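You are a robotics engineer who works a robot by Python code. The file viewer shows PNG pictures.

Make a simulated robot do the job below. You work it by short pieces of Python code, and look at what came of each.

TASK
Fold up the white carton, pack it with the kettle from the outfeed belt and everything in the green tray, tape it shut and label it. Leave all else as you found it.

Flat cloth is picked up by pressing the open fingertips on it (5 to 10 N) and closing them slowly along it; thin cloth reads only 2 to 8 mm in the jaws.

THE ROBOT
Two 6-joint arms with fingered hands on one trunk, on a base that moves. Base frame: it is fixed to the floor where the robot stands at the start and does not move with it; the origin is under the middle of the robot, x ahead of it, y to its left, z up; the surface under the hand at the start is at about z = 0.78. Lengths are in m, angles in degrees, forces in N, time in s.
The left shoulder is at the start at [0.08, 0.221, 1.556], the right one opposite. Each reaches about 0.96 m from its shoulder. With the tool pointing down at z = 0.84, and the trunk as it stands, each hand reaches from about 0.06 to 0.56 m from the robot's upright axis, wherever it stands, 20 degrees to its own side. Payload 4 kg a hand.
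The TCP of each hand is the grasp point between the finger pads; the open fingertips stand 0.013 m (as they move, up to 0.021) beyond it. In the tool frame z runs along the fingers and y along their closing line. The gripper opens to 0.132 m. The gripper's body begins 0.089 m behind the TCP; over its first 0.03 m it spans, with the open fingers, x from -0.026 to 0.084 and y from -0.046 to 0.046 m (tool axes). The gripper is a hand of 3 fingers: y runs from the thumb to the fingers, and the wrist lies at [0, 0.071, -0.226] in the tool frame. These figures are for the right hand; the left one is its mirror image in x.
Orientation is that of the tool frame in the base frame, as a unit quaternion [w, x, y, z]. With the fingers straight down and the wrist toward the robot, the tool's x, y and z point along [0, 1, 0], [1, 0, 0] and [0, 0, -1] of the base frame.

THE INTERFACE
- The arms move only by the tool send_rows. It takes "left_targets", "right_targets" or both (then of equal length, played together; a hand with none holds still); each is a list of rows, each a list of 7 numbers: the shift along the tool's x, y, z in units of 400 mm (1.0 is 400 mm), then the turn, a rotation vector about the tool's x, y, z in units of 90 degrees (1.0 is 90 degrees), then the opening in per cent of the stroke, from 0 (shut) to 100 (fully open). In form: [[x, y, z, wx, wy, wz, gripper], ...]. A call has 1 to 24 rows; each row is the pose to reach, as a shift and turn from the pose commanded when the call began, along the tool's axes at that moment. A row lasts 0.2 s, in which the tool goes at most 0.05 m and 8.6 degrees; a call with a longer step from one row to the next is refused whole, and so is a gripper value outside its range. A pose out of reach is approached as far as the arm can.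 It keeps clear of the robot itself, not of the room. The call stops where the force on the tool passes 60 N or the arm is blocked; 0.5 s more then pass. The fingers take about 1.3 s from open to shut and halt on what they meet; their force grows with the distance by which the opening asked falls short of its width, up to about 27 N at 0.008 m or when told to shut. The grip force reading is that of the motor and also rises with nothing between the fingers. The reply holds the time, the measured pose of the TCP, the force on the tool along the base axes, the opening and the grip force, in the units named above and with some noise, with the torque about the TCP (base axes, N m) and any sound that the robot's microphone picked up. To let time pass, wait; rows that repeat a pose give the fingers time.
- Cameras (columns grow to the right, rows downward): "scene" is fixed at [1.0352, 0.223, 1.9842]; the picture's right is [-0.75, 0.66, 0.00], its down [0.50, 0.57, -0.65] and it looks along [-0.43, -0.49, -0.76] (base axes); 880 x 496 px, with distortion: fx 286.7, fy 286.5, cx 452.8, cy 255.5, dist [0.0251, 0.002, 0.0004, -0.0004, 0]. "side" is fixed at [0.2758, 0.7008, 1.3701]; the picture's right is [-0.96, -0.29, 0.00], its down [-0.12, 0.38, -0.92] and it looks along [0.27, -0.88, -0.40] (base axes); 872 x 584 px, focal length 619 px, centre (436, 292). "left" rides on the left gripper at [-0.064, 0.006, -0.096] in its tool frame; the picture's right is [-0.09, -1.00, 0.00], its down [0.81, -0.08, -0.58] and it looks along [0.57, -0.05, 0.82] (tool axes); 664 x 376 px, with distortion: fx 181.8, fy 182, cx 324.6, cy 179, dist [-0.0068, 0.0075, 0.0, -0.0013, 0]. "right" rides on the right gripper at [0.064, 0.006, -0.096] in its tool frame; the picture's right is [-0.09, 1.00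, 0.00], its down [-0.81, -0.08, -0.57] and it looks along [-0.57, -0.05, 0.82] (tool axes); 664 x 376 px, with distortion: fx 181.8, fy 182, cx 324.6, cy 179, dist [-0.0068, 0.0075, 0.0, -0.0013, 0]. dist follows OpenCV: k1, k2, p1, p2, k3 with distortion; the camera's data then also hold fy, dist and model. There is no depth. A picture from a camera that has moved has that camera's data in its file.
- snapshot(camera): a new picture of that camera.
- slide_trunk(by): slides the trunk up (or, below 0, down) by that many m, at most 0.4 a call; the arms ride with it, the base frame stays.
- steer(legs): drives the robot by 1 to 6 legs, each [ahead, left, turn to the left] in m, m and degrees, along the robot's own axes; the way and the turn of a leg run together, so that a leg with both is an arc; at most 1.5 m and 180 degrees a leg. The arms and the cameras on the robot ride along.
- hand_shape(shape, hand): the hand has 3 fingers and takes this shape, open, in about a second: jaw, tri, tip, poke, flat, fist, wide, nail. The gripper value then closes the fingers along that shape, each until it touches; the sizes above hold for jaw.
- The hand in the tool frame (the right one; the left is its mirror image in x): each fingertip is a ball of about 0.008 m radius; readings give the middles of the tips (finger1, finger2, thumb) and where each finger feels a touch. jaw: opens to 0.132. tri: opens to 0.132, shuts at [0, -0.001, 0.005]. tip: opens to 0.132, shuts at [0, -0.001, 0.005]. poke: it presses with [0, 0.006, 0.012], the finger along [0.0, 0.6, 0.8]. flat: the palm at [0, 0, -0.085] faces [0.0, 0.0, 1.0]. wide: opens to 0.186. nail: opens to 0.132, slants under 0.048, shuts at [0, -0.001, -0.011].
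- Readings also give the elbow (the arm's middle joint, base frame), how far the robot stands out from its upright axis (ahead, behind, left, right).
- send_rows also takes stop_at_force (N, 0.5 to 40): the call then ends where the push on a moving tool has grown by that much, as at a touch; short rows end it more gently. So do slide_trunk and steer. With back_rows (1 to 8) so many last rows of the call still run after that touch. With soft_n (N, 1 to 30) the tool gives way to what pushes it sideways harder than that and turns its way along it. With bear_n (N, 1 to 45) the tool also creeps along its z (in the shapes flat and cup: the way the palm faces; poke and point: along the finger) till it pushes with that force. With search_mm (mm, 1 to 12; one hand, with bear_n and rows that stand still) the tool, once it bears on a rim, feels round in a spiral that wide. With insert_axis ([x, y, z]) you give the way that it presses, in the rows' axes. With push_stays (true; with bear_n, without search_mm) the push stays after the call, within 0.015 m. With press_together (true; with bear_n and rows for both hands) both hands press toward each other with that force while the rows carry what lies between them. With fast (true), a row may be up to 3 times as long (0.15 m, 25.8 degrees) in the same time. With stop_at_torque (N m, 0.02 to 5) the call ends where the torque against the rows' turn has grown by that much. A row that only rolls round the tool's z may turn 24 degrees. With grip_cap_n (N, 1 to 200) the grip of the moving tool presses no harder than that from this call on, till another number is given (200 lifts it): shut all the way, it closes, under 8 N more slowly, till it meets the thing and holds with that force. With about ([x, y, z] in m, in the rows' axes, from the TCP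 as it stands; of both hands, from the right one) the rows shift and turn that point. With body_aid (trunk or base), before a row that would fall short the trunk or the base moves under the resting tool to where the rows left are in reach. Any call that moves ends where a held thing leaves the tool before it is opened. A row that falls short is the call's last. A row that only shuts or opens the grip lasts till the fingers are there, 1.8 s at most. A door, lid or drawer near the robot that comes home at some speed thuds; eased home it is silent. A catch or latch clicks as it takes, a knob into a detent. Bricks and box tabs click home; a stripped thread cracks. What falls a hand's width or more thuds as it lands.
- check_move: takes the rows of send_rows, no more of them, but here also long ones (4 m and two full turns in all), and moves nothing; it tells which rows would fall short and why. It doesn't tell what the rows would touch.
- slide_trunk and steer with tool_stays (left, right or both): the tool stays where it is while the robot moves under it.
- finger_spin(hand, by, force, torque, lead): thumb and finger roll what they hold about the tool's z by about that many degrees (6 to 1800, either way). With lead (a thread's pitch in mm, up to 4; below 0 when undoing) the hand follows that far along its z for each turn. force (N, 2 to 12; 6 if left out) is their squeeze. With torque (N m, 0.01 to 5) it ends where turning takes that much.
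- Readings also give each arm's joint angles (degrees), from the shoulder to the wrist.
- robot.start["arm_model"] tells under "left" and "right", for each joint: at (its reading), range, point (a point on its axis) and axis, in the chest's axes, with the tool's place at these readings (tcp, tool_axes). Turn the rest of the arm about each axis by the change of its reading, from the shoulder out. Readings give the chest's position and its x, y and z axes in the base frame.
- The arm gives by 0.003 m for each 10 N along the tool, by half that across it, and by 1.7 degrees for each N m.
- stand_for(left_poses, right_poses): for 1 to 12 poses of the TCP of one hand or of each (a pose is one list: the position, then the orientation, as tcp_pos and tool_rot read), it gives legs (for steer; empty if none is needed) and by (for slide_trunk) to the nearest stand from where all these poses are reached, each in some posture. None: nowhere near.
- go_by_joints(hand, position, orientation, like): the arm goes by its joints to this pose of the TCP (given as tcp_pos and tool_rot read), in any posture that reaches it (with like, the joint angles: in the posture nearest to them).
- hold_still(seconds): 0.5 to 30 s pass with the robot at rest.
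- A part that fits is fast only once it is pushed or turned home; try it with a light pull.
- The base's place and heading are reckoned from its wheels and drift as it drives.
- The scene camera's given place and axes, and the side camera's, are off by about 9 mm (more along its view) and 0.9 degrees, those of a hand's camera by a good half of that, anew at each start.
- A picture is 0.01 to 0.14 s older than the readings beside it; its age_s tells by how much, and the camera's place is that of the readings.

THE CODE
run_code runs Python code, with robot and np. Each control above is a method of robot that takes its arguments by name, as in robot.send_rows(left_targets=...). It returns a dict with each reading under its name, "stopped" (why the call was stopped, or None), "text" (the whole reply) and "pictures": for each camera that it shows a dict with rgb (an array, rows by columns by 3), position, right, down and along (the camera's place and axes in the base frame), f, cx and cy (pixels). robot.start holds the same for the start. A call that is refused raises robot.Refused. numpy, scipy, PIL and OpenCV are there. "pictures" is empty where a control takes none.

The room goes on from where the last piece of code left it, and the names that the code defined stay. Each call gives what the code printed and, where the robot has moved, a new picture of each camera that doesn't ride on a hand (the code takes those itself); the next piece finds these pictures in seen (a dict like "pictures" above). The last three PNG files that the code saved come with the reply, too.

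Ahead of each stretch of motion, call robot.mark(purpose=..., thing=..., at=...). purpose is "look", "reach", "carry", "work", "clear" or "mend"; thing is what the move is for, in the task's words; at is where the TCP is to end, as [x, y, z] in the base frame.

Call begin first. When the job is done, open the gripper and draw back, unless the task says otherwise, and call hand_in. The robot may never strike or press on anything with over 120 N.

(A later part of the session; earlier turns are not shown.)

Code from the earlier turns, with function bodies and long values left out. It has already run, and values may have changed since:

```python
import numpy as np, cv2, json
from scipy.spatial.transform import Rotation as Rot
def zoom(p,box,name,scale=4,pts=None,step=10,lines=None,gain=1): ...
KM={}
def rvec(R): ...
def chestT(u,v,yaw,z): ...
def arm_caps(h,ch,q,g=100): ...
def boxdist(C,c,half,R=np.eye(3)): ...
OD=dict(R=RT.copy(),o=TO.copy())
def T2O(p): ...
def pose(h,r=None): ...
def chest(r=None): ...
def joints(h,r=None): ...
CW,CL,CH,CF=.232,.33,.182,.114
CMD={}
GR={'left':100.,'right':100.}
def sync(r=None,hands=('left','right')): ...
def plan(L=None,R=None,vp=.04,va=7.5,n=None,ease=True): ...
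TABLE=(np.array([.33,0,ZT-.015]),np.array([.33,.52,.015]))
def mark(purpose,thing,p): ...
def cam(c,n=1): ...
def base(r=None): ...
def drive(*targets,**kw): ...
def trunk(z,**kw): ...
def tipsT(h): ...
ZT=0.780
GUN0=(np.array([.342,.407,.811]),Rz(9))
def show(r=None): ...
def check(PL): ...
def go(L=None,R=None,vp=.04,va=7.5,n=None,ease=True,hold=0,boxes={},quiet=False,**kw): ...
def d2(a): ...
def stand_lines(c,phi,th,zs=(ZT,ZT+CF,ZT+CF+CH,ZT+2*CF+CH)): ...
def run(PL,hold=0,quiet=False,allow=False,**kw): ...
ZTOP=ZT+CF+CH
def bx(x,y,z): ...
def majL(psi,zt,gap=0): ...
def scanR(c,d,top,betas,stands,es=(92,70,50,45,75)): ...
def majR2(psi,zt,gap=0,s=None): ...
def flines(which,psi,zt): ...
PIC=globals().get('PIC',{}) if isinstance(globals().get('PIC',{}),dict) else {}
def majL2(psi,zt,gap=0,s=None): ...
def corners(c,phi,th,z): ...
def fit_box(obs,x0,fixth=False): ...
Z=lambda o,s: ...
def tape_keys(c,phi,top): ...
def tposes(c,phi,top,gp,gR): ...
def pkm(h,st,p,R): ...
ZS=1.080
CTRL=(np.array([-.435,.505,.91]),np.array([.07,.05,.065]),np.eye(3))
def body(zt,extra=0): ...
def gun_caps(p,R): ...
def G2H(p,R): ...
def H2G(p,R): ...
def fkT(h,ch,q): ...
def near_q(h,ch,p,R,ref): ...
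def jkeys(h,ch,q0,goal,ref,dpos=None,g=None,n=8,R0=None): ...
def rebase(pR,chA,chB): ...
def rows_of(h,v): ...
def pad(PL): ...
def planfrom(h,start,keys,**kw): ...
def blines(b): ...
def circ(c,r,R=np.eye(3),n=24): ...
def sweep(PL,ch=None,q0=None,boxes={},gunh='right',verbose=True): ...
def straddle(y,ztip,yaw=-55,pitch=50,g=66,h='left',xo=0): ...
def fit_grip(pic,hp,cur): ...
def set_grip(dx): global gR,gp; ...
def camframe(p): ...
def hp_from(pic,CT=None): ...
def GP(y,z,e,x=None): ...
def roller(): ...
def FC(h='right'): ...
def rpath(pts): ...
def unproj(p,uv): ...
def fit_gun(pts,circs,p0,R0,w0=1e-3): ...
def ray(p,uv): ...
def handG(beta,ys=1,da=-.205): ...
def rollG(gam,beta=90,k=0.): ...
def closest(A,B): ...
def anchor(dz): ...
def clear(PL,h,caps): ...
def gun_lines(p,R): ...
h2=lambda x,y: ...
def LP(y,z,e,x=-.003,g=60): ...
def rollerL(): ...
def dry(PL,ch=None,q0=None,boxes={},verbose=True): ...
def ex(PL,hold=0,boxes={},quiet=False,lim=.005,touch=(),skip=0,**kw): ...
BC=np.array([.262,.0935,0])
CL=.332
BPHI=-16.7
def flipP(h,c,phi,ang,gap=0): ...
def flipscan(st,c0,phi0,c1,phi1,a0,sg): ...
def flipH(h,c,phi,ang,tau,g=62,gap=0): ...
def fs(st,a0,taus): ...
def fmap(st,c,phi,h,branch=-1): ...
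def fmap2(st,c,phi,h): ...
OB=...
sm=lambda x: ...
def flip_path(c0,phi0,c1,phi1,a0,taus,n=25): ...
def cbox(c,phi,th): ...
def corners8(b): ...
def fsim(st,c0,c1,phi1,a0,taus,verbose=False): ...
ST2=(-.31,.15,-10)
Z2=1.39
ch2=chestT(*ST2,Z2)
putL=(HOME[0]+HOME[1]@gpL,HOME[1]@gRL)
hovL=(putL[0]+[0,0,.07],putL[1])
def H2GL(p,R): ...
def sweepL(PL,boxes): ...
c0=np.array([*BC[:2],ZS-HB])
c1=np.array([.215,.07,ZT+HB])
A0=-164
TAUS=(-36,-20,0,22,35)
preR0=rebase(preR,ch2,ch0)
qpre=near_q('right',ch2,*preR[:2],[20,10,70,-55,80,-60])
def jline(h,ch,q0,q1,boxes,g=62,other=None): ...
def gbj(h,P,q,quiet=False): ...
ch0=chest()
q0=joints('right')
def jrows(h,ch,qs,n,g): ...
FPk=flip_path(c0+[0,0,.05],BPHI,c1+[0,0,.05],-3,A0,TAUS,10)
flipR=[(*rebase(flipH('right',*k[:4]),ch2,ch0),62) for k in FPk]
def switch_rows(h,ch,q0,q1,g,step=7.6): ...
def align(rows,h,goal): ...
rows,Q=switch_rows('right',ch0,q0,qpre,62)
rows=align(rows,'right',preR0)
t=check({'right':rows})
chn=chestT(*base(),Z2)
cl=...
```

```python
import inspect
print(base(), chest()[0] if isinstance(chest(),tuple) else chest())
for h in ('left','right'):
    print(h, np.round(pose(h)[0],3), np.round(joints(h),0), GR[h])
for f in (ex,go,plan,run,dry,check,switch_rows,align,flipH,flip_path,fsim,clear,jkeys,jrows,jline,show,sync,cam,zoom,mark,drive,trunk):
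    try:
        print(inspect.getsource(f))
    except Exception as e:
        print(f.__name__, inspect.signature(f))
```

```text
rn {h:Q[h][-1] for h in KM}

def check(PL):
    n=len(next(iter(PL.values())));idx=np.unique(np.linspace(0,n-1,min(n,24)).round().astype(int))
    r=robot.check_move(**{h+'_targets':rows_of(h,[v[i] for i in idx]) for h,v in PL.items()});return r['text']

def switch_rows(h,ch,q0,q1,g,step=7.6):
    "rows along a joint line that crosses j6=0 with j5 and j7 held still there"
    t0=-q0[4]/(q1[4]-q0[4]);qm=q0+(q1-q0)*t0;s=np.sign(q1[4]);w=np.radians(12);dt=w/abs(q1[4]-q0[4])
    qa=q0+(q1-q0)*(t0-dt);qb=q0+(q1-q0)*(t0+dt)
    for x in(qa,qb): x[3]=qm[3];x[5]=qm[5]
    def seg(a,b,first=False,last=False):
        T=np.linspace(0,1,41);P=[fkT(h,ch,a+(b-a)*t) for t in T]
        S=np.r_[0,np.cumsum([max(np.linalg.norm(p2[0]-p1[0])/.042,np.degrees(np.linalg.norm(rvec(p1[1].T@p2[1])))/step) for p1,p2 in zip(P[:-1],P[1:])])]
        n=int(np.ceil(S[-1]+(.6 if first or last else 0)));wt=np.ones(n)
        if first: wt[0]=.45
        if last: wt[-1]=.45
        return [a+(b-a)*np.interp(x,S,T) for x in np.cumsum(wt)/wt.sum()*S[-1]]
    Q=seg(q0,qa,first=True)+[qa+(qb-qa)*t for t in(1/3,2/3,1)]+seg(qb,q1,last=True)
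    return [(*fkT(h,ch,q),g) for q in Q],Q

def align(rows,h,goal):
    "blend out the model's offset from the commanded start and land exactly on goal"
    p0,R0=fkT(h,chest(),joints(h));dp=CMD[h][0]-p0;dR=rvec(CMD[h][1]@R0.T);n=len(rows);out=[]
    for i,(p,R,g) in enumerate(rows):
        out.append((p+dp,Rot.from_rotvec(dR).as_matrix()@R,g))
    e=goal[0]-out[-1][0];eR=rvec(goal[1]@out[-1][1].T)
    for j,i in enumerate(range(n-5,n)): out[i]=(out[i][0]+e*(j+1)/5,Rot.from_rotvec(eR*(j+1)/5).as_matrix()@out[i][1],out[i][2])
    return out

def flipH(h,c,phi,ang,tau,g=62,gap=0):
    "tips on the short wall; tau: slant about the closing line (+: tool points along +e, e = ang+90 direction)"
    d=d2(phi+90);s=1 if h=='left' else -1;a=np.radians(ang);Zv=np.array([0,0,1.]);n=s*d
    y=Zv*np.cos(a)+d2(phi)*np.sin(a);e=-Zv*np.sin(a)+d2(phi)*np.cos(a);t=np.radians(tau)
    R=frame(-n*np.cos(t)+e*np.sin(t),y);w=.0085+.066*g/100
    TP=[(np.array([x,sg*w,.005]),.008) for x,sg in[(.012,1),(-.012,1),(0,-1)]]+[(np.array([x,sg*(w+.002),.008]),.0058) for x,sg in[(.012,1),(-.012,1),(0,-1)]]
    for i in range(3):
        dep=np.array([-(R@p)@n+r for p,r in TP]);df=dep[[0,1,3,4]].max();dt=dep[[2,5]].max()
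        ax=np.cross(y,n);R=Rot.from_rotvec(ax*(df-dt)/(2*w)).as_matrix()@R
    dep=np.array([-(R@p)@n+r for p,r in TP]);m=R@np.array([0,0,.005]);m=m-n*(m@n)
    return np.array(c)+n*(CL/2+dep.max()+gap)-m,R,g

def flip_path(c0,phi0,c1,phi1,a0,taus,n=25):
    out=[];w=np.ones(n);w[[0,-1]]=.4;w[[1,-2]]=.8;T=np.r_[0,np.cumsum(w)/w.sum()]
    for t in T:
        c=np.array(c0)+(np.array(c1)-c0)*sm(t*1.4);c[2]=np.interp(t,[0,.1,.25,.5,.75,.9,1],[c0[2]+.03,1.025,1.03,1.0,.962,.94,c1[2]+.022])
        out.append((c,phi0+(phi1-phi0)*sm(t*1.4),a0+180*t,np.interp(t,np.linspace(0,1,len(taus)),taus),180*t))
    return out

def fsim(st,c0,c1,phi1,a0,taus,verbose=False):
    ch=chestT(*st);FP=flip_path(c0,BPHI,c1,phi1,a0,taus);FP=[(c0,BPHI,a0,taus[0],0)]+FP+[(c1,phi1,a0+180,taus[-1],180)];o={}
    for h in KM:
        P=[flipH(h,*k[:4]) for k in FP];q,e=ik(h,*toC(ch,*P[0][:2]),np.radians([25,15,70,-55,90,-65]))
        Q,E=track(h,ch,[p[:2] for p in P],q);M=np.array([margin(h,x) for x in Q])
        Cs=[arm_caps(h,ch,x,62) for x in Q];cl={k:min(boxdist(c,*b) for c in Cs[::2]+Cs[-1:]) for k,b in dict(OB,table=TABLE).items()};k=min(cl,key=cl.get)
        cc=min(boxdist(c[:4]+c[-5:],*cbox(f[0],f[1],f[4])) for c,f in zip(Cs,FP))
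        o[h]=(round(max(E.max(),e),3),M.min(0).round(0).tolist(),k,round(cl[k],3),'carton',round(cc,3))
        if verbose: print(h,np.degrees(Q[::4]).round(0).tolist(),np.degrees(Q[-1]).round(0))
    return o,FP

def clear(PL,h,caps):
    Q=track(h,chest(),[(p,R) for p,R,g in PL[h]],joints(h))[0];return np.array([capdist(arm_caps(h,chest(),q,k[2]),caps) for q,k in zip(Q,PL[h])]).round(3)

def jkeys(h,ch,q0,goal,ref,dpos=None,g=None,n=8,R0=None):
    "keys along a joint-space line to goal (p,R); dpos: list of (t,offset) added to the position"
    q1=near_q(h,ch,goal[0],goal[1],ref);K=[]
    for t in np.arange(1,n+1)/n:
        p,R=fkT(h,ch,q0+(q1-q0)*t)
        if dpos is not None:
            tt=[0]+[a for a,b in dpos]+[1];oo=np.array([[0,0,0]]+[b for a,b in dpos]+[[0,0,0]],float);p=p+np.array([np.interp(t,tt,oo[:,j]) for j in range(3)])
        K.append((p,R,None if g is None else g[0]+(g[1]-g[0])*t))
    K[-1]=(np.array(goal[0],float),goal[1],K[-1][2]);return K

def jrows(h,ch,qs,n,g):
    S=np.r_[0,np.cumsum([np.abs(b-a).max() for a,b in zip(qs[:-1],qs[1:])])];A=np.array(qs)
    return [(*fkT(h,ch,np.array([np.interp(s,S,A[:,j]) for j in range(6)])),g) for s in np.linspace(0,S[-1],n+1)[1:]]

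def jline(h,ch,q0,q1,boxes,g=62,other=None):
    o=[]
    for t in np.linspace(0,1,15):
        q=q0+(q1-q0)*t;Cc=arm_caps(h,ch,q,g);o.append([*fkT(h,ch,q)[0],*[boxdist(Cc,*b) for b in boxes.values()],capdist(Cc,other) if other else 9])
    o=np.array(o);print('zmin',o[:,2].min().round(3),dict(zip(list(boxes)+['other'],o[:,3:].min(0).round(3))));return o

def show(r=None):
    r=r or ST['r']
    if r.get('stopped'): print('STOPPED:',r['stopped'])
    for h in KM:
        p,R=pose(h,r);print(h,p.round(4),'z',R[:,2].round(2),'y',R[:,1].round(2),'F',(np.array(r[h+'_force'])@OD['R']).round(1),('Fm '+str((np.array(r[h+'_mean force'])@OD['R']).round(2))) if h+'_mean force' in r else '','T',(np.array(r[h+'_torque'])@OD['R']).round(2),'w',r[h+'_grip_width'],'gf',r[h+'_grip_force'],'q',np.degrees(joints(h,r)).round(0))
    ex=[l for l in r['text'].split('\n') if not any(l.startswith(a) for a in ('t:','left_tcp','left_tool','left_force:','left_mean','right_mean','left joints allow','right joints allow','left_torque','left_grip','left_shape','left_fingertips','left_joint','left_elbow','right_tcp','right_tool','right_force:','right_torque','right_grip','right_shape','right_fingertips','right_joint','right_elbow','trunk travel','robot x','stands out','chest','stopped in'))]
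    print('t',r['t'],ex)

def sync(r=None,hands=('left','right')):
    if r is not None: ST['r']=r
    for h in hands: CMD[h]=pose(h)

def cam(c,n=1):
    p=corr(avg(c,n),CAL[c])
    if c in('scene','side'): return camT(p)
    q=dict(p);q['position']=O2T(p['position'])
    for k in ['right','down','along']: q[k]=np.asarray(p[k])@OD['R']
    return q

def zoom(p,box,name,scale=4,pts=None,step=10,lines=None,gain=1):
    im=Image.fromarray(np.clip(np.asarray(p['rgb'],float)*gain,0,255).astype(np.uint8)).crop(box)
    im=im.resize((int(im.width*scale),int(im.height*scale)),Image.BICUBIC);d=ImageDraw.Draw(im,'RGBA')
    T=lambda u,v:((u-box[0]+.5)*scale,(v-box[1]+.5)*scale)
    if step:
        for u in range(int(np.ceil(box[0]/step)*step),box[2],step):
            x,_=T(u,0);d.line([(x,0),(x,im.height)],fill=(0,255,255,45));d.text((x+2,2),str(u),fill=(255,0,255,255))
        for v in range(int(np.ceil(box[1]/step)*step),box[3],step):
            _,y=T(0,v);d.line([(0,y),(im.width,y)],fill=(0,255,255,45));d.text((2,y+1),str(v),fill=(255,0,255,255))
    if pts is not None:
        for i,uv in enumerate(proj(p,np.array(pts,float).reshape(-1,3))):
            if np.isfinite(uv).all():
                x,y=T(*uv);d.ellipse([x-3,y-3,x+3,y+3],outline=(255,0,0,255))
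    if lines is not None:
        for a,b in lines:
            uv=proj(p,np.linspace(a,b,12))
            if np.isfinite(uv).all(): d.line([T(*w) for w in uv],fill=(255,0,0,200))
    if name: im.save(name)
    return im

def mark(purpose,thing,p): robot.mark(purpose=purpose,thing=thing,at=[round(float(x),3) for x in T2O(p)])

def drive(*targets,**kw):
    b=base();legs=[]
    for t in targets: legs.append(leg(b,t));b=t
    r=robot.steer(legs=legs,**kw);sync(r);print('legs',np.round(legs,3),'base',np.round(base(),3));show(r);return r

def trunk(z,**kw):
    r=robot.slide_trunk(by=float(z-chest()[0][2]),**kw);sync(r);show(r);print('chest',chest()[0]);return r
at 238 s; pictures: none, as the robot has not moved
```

```python
print(base(), chest()[0])
for h in ('left','right'):
    print(h, np.round(pose(h)[0],3), np.round(np.degrees(joints(h)),0), GR[h])
print(putL)
print(OB)
```

```text
(np.float64(-0.31172232560954755), np.float64(0.150108457543057), np.float64(-10.040000000000003)) [-0.31   0.15   1.392]
left [0.229 0.445 0.889] [ 31.   4. 108.  31. -86. 141.] 60.0
right [ 0.179 -0.148  1.074] [ 29.  -8. 111. -66.  66. -75.] 62
(array([0.231, 0.446, 0.817]), array([[-0.425, -0.904, -0.047],
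       [-0.9  ,  0.428, -0.087],
       [ 0.099,  0.005, -0.995]]))
{'gray': (array([ 0.22 , -0.385,  0.835]), array([0.065, 0.04 , 0.06 ]), array([[1., 0., 0.],
       [0., 1., 0.],
       [0., 0., 1.]])), 'tray': (array([ 0.305, -0.367,  0.8  ]), array([0.205, 0.122, 0.03 ]), array([[1., 0., 0.],
       [0., 1., 0.],
       [0., 0., 1.]])), 'roll': (array([0.229, 0.449, 0.81 ]), array([0.056, 0.056, 0.032]), array([[1., 0., 0.],
       [0., 1., 0.],
       [0., 0., 1.]])), 'handle': (array([0.113, 0.4  , 0.81 ]), array([0.066, 0.02 , 0.018]), array([[1., 0., 0.],
       [0., 1., 0.],
       [0., 0., 1.]])), 'label': (array([ 0.57, -0.03,  0.82]), array([0.085, 0.06 , 0.04 ]), array([[1., 0., 0.],
       [0., 1., 0.],
       [0., 0., 1.]])), 'board': (array([0.525, 0.29 , 0.905]), array([0.004, 0.21 , 0.147]), array([[ 0.857,  0.   ,  0.515],
       [ 0.   ,  1.   ,  0.   ],
       [-0.515,  0.   ,  0.857]])), 'ctrl': (array([-0.435,  0.505,  0.91 ]), array([0.07 , 0.05 , 0.065]), array([[1., 0., 0.],
       [0., 1., 0.],
       [0., 0., 1.]]))}
at 238 s; pictures: none, as the robot has not moved
```

```python
mark('carry','tape gun',putL[0])
go(L=[(putL[0]+[0,0,.014],putL[1],60)],vp=.025,quiet=True)
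r=go(L=[(putL[0]+[0,0,-.006],putL[1],60)],vp=.005,ease=False,quiet=True,stop_at_force=5)
show(r)
p=cam('scene');zoom(p,(330,150,560,330),'a.png',4,step=0)
p=cam('side');zoom(p,(0,0,872,584),'b.png',1,step=0)
p=cam('left');zoom(p,(0,0,664,376),'c.png',1.5,step=0)
```

```text
STOPPED: stopped in row 4 (left hand): the force on the tool changed by as much as was asked; the commanded pose now lies on the row's line, as far along as the tool got
left [0.232 0.446 0.816] z [-0.05 -0.09 -0.99] y [-0.9   0.43  0.  ] F [ 0.4  0.4 -2.7]  T [-0.06 -0.03  0.01] w 0.0956 gf 26.9 q [ 31.   2.  98.  32. -76. 134.]
right [ 0.179 -0.147  1.073] z [ 0.76  0.61 -0.22] y [-0.28  0.01 -0.96] F [-0.  -0.4  0.1]  T [0.04 0.02 0.02] w 0.0814 gf 0.2 q [ 29.  -8. 111. -66.  66. -75.]
t 240.8 ['left_touch: [[-0.0104, 0.055, 0.0055], [0.01, 0.0553, 0.0049], [-0.0004, -0.0497, 0.003]]']
STOPPED: stopped in row 4 (left hand): the force on the tool changed by as much as was asked; the commanded pose now lies on the row's line, as far along as the tool got
left [0.232 0.446 0.816] z [-0.05 -0.09 -0.99] y [-0.9   0.43  0.  ] F [ 0.4  0.4 -2.7]  T [-0.06 -0.03  0.01] w 0.0956 gf 26.9 q [ 31.   2.  98.  32. -76. 134.]
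right [ 0.179 -0.147  1.073] z [ 0.76  0.61 -0.22] y [-0.28  0.01 -0.96] F [-0.  -0.4  0.1]  T [0.04 0.02 0.02] w 0.0814 gf 0.2 q [ 29.  -8. 111. -66.  66. -75.]
t 240.8 ['left_touch: [[-0.0104, 0.055, 0.0055], [0.01, 0.0553, 0.0049], [-0.0004, -0.0497, 0.003]]']
at 241 s; pictures: scene, side, a.png, b.png, c.png
```

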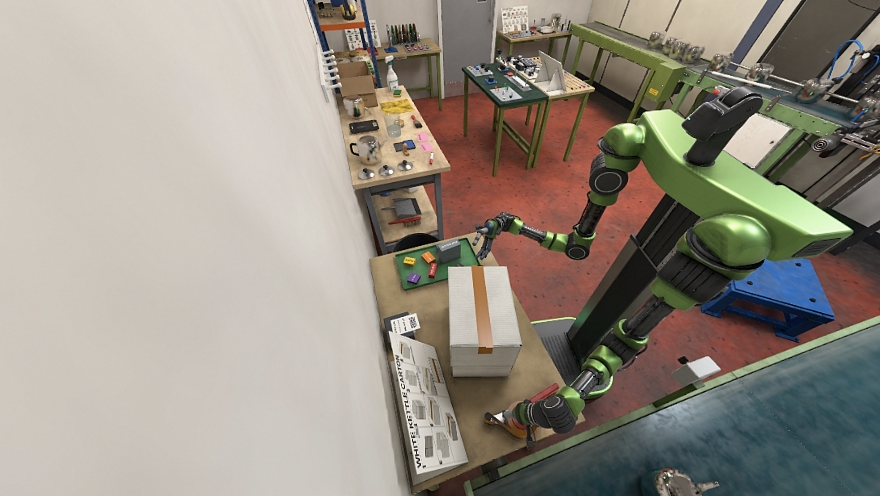

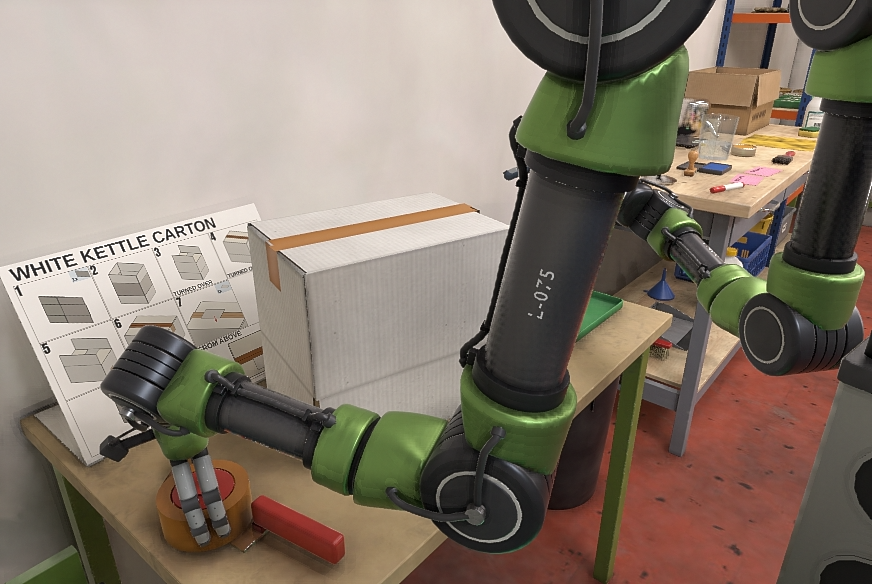

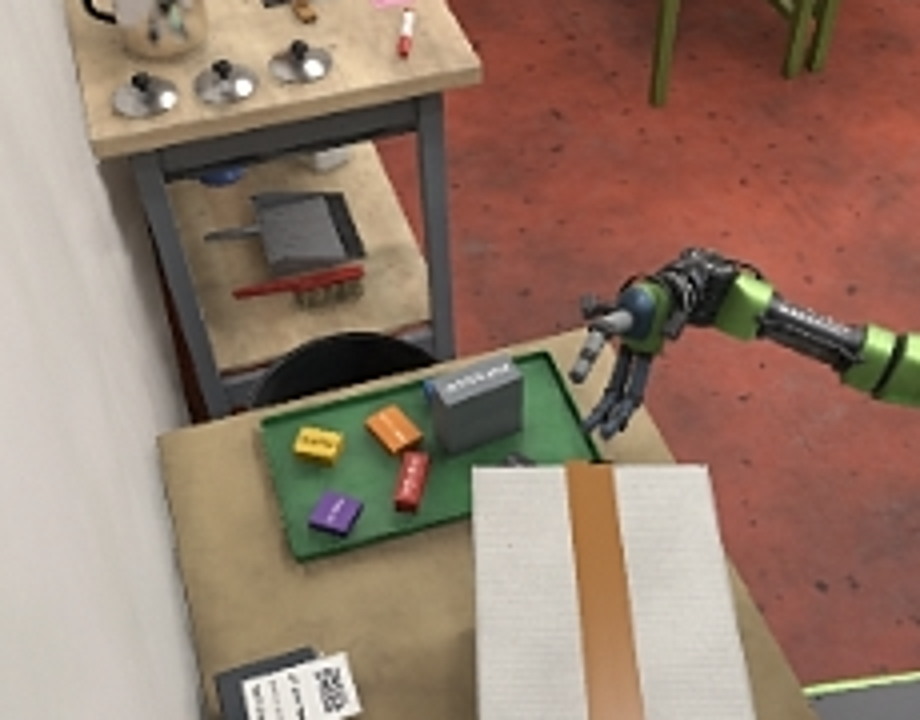

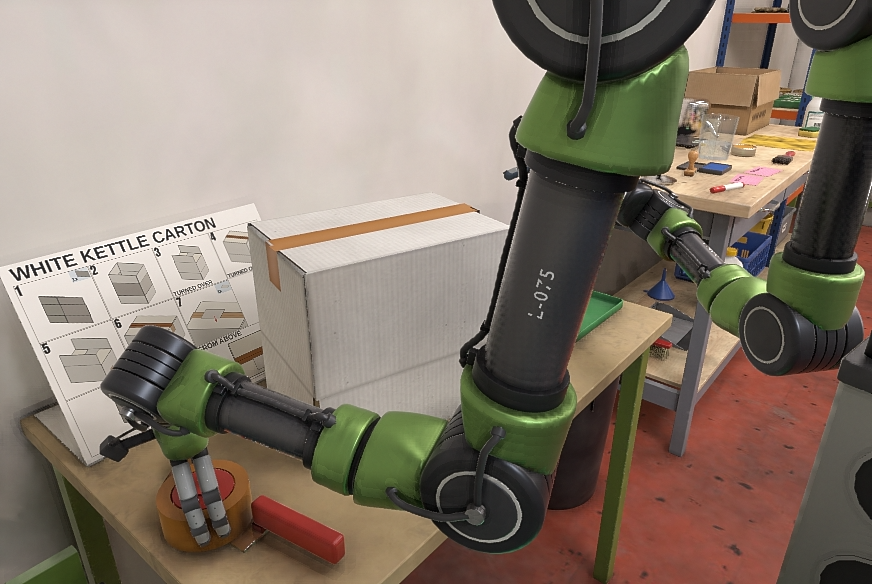

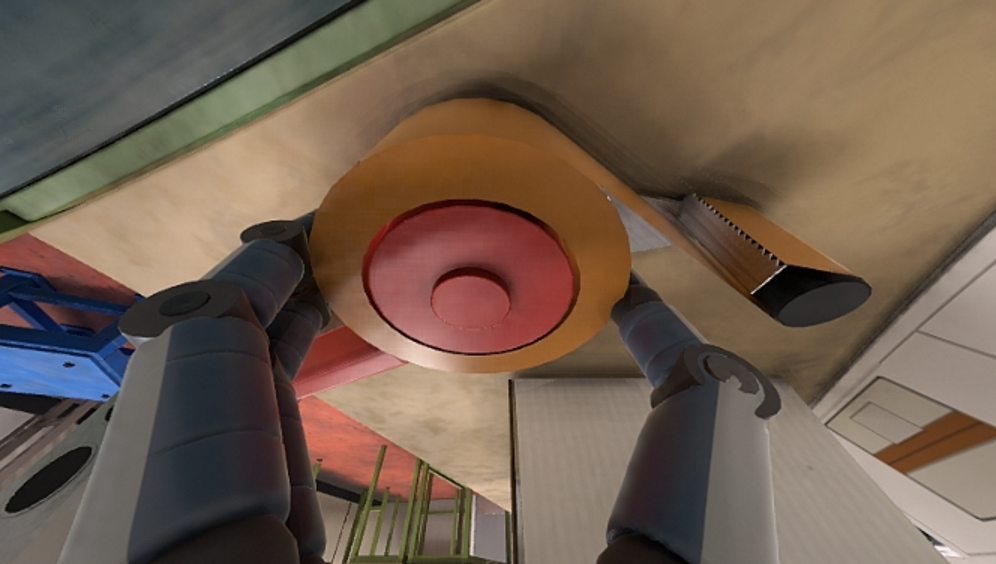

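```python
print(c0,c1,A0,TAUS)
ch=chest()
goalL=flipH('left',np.array(c0)+[-.01,0,.09],BPHI,A0,-36,gap=.07)
print(goalL)
p0,R0=CMD['left']
up=(p0+[-.005,0,.12],R0)
q0=near_q('left',ch,*up,joints('left'));print(np.degrees(q0).round(0))
q1=near_q('left',ch,goalL[0],goalL[1],np.radians([28,11,74,-63,85,-86]));print(np.degrees(q1).round(0))
rows,Q=switch_rows('left',ch,q0,q1,62);print(len(rows))
BX=dict(OB,body=body(ZS))
for (p,R,g),q in zip(rows,Q):
    Cc=arm_caps('left',ch,q,g)
    print(p.round(3),R[:,2].round(2),np.degrees(q).round(0),{k:round(boxdist(Cc,*BX[k]),3) for k in('body','board','roll','ctrl')})
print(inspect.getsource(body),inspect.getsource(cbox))
```

```text
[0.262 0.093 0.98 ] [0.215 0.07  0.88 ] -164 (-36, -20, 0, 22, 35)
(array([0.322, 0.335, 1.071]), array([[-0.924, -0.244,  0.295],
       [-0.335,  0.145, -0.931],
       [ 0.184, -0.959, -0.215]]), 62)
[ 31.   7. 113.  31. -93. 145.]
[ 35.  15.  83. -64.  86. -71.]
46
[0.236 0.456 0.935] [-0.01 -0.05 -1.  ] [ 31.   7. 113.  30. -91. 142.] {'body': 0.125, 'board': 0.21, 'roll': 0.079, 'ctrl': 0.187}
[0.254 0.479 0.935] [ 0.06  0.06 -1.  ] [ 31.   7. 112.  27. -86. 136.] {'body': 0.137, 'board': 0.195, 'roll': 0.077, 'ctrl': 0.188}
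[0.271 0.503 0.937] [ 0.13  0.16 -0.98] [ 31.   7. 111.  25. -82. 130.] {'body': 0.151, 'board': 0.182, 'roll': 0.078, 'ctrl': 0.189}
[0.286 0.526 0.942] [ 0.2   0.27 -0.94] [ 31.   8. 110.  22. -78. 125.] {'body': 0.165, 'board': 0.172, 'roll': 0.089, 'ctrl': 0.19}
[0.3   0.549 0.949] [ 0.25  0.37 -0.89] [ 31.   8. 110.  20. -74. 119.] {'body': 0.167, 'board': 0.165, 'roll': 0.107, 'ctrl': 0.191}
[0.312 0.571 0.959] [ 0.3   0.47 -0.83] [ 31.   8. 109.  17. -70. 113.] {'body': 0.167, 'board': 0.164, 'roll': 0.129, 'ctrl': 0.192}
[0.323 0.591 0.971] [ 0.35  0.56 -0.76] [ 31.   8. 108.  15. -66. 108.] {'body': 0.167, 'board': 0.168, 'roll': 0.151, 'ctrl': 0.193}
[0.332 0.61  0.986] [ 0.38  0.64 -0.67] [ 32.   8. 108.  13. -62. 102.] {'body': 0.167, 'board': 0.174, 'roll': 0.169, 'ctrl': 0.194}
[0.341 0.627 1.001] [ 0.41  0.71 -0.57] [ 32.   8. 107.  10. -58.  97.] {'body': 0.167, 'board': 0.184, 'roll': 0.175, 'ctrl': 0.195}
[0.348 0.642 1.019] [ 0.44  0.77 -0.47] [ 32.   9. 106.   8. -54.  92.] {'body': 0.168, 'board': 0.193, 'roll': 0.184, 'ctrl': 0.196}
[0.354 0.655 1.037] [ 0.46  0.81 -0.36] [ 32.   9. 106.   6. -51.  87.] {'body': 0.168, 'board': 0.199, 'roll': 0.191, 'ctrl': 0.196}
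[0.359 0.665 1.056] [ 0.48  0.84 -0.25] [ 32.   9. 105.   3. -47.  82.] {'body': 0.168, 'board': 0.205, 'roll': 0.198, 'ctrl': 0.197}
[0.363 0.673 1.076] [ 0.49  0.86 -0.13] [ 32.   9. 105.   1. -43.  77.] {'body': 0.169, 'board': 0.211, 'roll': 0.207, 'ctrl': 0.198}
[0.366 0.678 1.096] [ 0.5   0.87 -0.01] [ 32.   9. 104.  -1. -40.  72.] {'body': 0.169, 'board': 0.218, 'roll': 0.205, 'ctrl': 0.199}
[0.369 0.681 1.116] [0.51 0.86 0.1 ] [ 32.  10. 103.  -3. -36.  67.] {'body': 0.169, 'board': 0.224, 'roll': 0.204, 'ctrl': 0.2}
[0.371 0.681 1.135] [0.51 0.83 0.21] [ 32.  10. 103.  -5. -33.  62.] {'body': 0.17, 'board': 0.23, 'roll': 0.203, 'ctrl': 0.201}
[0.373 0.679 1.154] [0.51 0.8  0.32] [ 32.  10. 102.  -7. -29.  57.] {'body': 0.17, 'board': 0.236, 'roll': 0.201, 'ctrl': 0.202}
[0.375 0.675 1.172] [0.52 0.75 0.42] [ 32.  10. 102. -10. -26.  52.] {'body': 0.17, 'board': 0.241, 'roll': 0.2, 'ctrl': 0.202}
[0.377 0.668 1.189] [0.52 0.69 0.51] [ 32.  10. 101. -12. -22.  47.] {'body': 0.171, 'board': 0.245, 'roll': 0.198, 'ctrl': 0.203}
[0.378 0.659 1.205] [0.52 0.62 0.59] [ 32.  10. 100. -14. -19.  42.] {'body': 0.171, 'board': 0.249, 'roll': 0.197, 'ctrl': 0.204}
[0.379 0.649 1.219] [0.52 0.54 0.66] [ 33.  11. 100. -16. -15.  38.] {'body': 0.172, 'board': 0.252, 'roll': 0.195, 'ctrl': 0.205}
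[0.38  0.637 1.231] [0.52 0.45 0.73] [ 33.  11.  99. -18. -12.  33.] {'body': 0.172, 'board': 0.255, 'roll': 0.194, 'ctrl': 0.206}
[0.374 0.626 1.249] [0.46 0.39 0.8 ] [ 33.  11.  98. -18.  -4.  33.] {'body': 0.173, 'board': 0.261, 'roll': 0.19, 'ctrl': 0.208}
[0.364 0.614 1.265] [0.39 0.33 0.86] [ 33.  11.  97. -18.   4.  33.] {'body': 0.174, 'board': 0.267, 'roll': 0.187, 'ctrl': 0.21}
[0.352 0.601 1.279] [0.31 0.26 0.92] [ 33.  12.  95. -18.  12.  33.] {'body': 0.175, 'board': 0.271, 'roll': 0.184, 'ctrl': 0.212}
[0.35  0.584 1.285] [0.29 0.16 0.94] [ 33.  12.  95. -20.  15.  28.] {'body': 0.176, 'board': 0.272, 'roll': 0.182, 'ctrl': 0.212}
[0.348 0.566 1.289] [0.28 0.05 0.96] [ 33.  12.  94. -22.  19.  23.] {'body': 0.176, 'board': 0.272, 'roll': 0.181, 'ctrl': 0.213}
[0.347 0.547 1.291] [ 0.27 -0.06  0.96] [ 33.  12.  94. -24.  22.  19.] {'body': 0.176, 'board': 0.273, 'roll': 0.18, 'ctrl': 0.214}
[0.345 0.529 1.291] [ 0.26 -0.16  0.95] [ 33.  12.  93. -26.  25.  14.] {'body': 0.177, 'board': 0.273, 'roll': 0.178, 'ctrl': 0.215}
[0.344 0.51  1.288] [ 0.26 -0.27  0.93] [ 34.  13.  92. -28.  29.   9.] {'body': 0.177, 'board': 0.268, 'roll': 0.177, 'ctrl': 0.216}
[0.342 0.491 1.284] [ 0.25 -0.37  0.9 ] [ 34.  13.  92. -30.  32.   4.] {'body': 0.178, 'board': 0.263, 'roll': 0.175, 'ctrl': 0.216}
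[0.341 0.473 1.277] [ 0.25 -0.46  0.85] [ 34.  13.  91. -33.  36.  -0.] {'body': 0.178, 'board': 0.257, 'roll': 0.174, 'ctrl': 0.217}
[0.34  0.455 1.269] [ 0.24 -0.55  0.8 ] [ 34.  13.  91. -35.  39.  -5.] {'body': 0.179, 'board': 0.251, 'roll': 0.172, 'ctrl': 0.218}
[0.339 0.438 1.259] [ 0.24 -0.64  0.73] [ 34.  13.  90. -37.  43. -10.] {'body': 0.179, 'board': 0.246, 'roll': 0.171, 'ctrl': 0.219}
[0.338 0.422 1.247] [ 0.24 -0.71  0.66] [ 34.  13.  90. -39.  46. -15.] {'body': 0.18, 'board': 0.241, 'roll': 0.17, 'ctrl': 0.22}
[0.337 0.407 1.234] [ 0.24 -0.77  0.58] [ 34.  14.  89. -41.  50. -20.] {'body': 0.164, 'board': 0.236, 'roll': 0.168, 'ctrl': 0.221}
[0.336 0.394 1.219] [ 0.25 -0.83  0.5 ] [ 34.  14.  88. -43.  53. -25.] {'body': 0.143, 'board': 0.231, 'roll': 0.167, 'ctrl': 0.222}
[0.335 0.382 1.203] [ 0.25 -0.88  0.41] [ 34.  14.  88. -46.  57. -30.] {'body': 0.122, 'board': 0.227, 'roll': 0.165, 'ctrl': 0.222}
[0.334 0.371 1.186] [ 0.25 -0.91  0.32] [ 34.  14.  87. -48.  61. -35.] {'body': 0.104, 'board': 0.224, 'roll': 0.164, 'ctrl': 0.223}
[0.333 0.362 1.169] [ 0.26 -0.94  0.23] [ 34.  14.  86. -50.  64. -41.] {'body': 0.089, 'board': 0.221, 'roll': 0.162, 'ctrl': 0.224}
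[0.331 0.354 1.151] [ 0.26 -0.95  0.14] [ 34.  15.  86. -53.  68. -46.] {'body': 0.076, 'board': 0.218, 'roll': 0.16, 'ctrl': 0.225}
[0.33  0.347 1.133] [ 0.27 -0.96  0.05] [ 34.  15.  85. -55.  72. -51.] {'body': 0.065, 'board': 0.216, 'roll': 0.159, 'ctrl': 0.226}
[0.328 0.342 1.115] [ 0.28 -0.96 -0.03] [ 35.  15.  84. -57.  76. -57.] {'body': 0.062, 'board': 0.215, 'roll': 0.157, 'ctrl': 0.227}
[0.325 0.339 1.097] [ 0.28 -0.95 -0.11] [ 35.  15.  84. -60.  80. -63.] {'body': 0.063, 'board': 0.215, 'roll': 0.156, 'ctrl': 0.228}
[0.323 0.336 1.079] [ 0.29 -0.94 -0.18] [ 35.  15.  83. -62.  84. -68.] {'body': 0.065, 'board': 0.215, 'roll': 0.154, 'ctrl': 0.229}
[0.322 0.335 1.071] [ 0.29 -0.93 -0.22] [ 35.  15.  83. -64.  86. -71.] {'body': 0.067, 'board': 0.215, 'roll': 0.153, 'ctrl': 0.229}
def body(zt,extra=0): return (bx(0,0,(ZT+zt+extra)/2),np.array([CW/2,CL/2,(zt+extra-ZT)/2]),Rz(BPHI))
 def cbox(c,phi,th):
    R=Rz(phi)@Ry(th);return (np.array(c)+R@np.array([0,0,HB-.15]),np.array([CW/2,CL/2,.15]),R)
at 241 s; pictures: none, as the robot has not moved
```

```python
mark('clear','tape gun',up[0])
p0,R0=CMD['left']
rowsA=[(p0+[0,0,-.001],R0,92),(p0+[0,0,-.001],R0,92)]+planfrom('left',(p0,R0,92),[(p0+[0,0,.06],R0,92),(up[0],up[1],80)],vp=.04,va=7.5,ease=True)
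print(len(rowsA))
r=ex({'left':rowsA},quiet=True);show(r)
q0=joints('left');ch=chest()
q1=near_q('left',ch,goalL[0],goalL[1],np.radians([28,11,74,-63,85,-86]))
rows,Q=switch_rows('left',ch,q0,q1,62);rows=align(rows,'left',goalL)
dry({'left':rows},boxes=dict(body=body(ZS),board=OB['board'],roll=OB['roll']))
p=cam('side');zoom(p,(0,200,500,584),'b.png',2,step=0)
```

```text
7
left [0.225 0.445 0.935] z [-0.05 -0.09 -0.99] y [-0.9   0.43  0.01] F [ 1.  -0.  -0.5]  T [-0.   -0.02  0.02] w 0.1029 gf 0.0 q [ 31.   6. 114.  31. -93. 145.]
right [ 0.179 -0.148  1.073] z [ 0.76  0.61 -0.22] y [-0.28  0.01 -0.96] F [ 0.1 -0.2 -0.4]  T [ 0.02 -0.03  0.01] w 0.0814 gf 0.2 q [ 29.  -8. 111. -66.  66. -75.]
t 242.9 []
left n 46 err 0.0002 margin [ 72.  73.  34. 101.  24.  30.] min|j6| 4 step 8 end [ 35.  15.  83. -63.  86. -71.]
  arms 0.332@0 {'table_l': (0.14, 1), 'body_l': (0.064, 42), 'board_l': (0.164, 5), 'roll_l': (0.077, 1)}
at 243 s; pictures: scene, side, b.png
```

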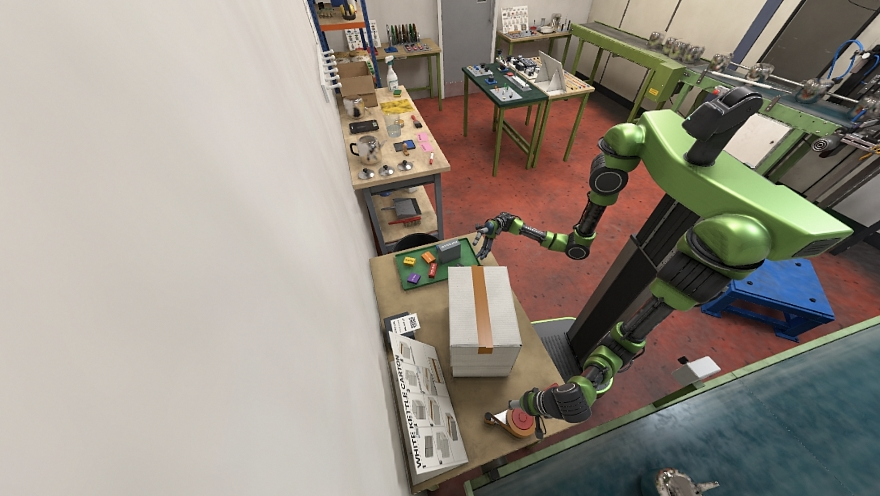

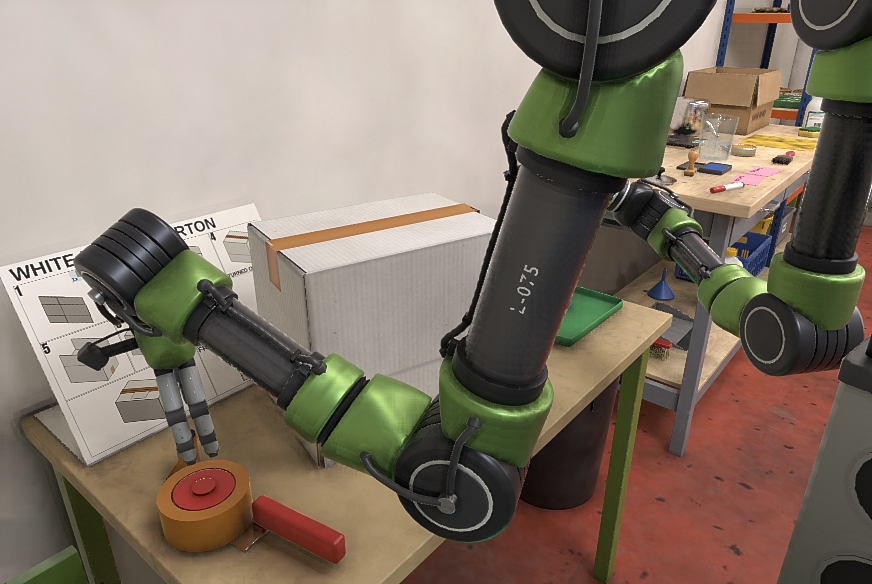

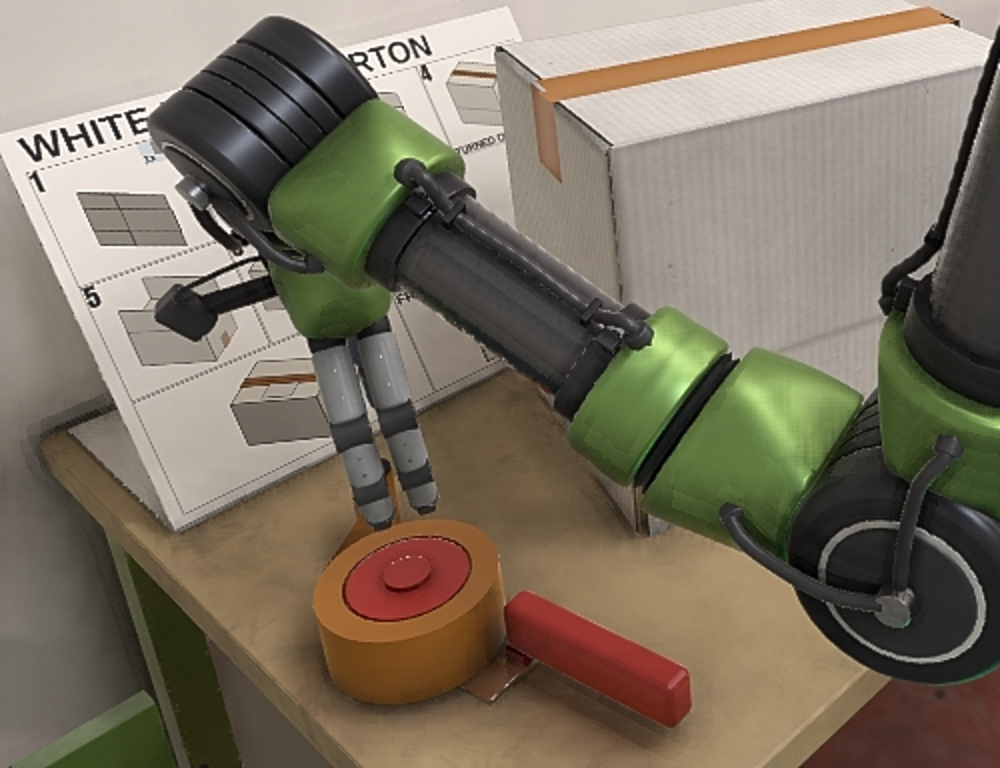

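```python
mark('reach','white carton',goalL[0])
r=ex({'left':rows},boxes=dict(body=body(ZS),board=OB['board'],roll=OB['roll']),quiet=True);show(r)
ls=[(bx(sx*CW/2,sy*CL/2,ZT),bx(sx*CW/2,sy*CL/2,ZS)) for sx in(-1,1) for sy in(-1,1)]
for z in(ZS,ZT+CF,ZT):
    P=[bx(sx*CW/2,sy*CL/2,z) for sx,sy in[(-1,-1),(-1,1),(1,1),(1,-1),(-1,-1)]];ls+=list(zip(P[:-1],P[1:]))
p=cam('left');zoom(p,(0,0,664,376),'a.png',1.6,step=0,lines=ls)
p=cam('right');zoom(p,(0,0,664,376),'b.png',1.6,step=0,lines=ls)
p=cam('scene');zoom(p,(400,220,600,450),'c.png',4,step=0,lines=ls+gun_lines(GUN0) if False else ls)
```

```text
left [0.32  0.335 1.071] z [ 0.3  -0.93 -0.22] y [-0.25  0.14 -0.96] F [ 0.   0.7 -0.2]  T [ 0.   -0.01  0.06] w 0.0817 gf 0.1 q [ 35.  14.  84. -64.  86. -71.]
right [ 0.179 -0.147  1.073] z [ 0.76  0.61 -0.22] y [-0.28  0.01 -0.96] F [-0.6 -0.   0. ]  T [-0.01  0.01  0.01] w 0.0814 gf 0.0 q [ 29.  -8. 111. -66.  66. -75.]
t 253.2 []
at 253 s; pictures: scene, side, a.png, b.png, c.png
```

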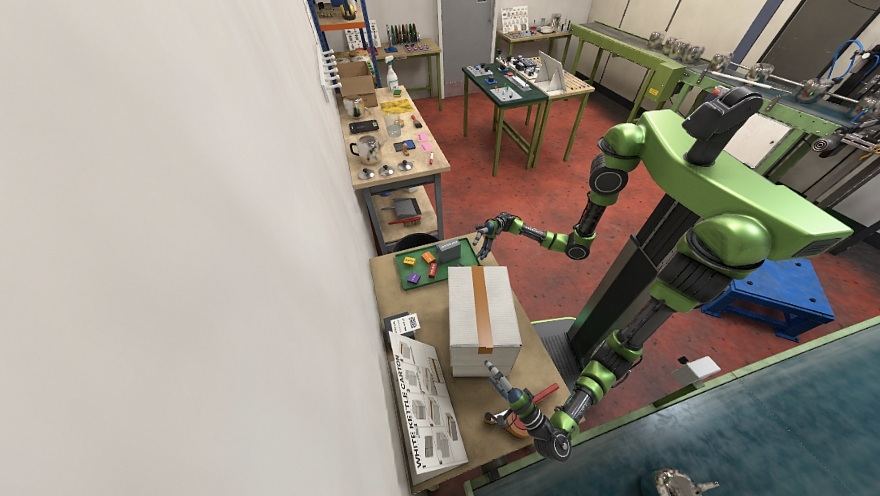

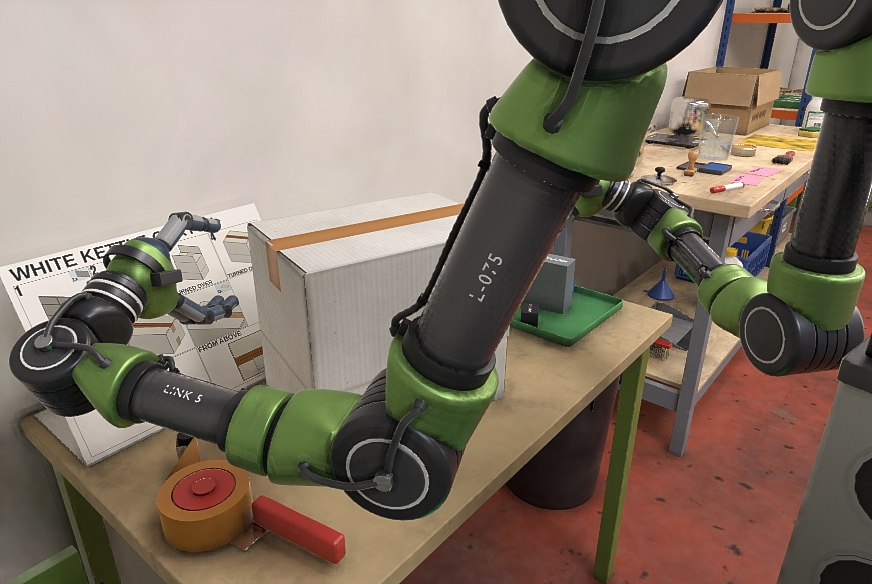

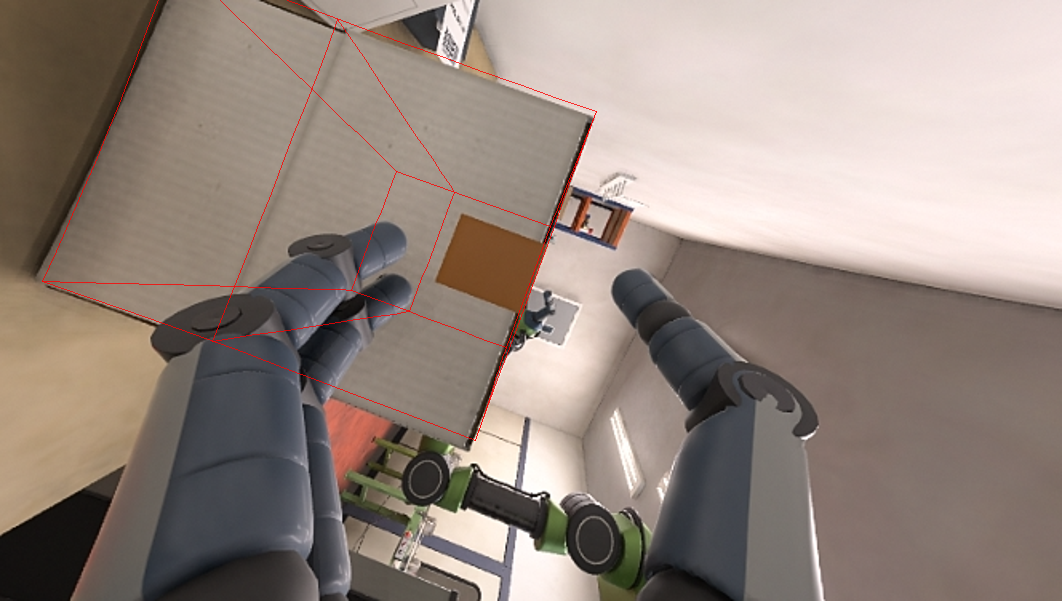

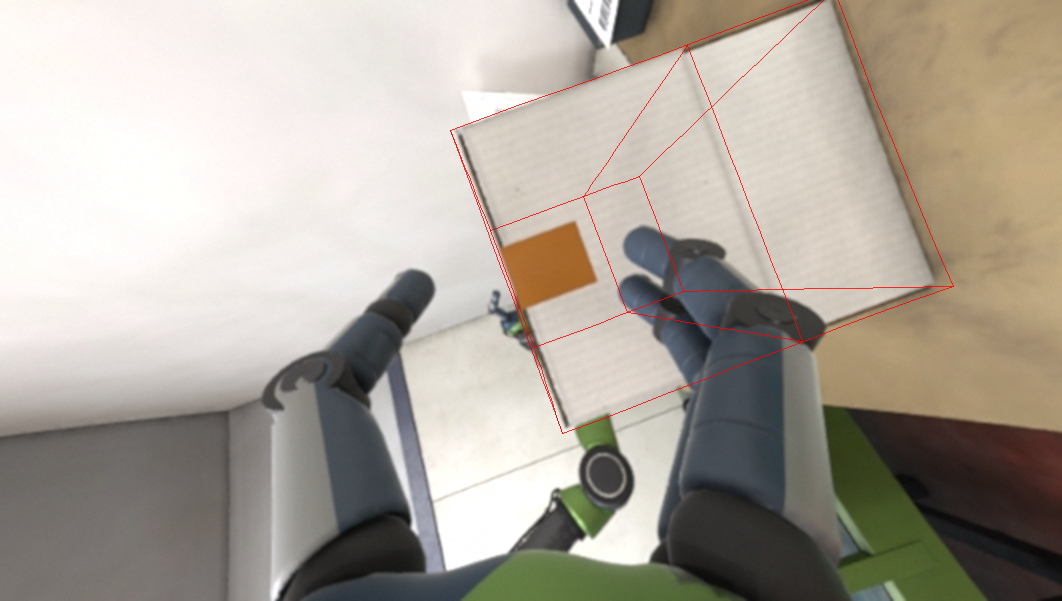

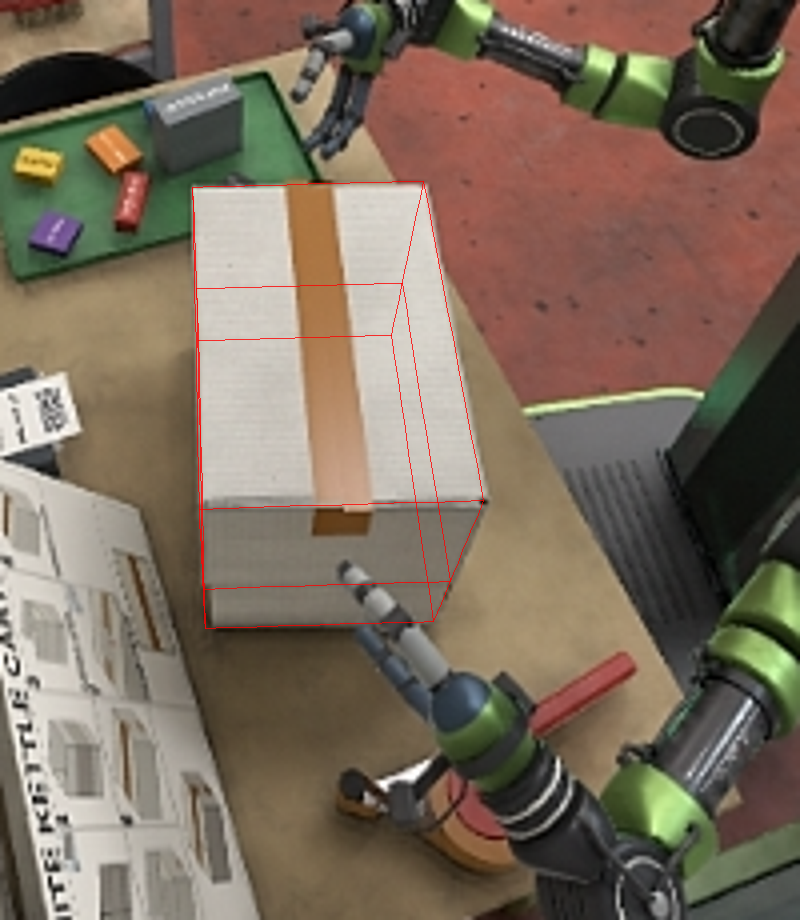

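```python
cS=np.array(c0)+np.r_[d2(BPHI+90)[:2]*.001,0]-np.r_[d2(BPHI)[:2]*.002,0]
K={h:[flipH(h,cS+[0,0,.02],BPHI,A0,-36,gap=.03),flipH(h,cS,BPHI,A0,-36,gap=.005)] for h in KM}
PL=plan(K['left'],K['right'],vp=.03)
ex2={h:PL[h]+[flipH(h,cS,BPHI,A0,-36,gap=g) for g in(.002,-.001,-.0035,-.0035)] for h in KM}
mark('reach','white carton',ex2['right'][-1][0])
r=ex(ex2,boxes=dict(OB));print(FC('left'),FC('right'))
print([l for l in r['text'].split('\n') if 'touch' in l])
```

```text
left n 10 err 0.0001 margin [ 73.  77.  64. 101.  28.  86.] min|j6| 85 step 4 end [ 27.  11.  74. -63.  85. -86.]
right n 10 err 0.0002 margin [80. 57. 37. 98. 49. 74.] min|j6| 61 step 5 end [ 15.  -9.  96. -57.  61. -98.]
  arms 0.324@8 {'table_l': (0.12, 6), 'table_r': (0.121, 6), 'gray_l': (0.603, 8), 'gray_r': (0.139, 3), 'tray_l': (0.512, 8), 'tray_r': (0.099, 5), 'roll_l': (0.057, 6), 'roll_r': (0.456, 8), 'handle_l': (0.093, 8), 'handle_r': (0.446, 8), 'label_l': (0.299, 8), 'label_r': (0.282, 8), 'board_l': (0.177, 5), 'board_r': (0.318, 8), 'ctrl_l': (0.211, 8), 'ctrl_r': (0.457, 8)}
!! off left 0.006 0.7
!! off right 0.0085 0.7
left [0.309 0.273 0.981] z [ 0.3  -0.93 -0.22] y [-0.24  0.15 -0.96] F [ 5.9 21.7  0.1]  T [ 0.06  0.04 -0.01] w 0.08 gf 0.0 q [ 28.  10.  75. -63.  86. -86.]
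right [ 0.203 -0.083  0.98 ] z [ 0.77  0.61 -0.21] y [-0.28  0.02 -0.96] F [ -5.1 -20.8  -1.7]  T [ 0.18 -0.12 -0.08] w 0.08 gf 0.1 q [ 16. -10.  97. -57.  62. -98.]
t 255.7 ['left_touch: [-, [0.0156, 0.0517, 0.013], [0.0047, -0.0545, 0.0133]]', 'right_touch: [-, [-0.0161, 0.0527, 0.0139], [-0.0051, -0.0546, 0.0129]]']
[-0.58 22.52  0.1 ] [  1.11 -21.43  -1.7 ]
['left_touch: [-, [0.0156, 0.0517, 0.013], [0.0047, -0.0545, 0.0133]]', 'right_touch: [-, [-0.0161, 0.0527, 0.0139], [-0.0051, -0.0546, 0.0129]]']
at 256 s; pictures: scene, side
```

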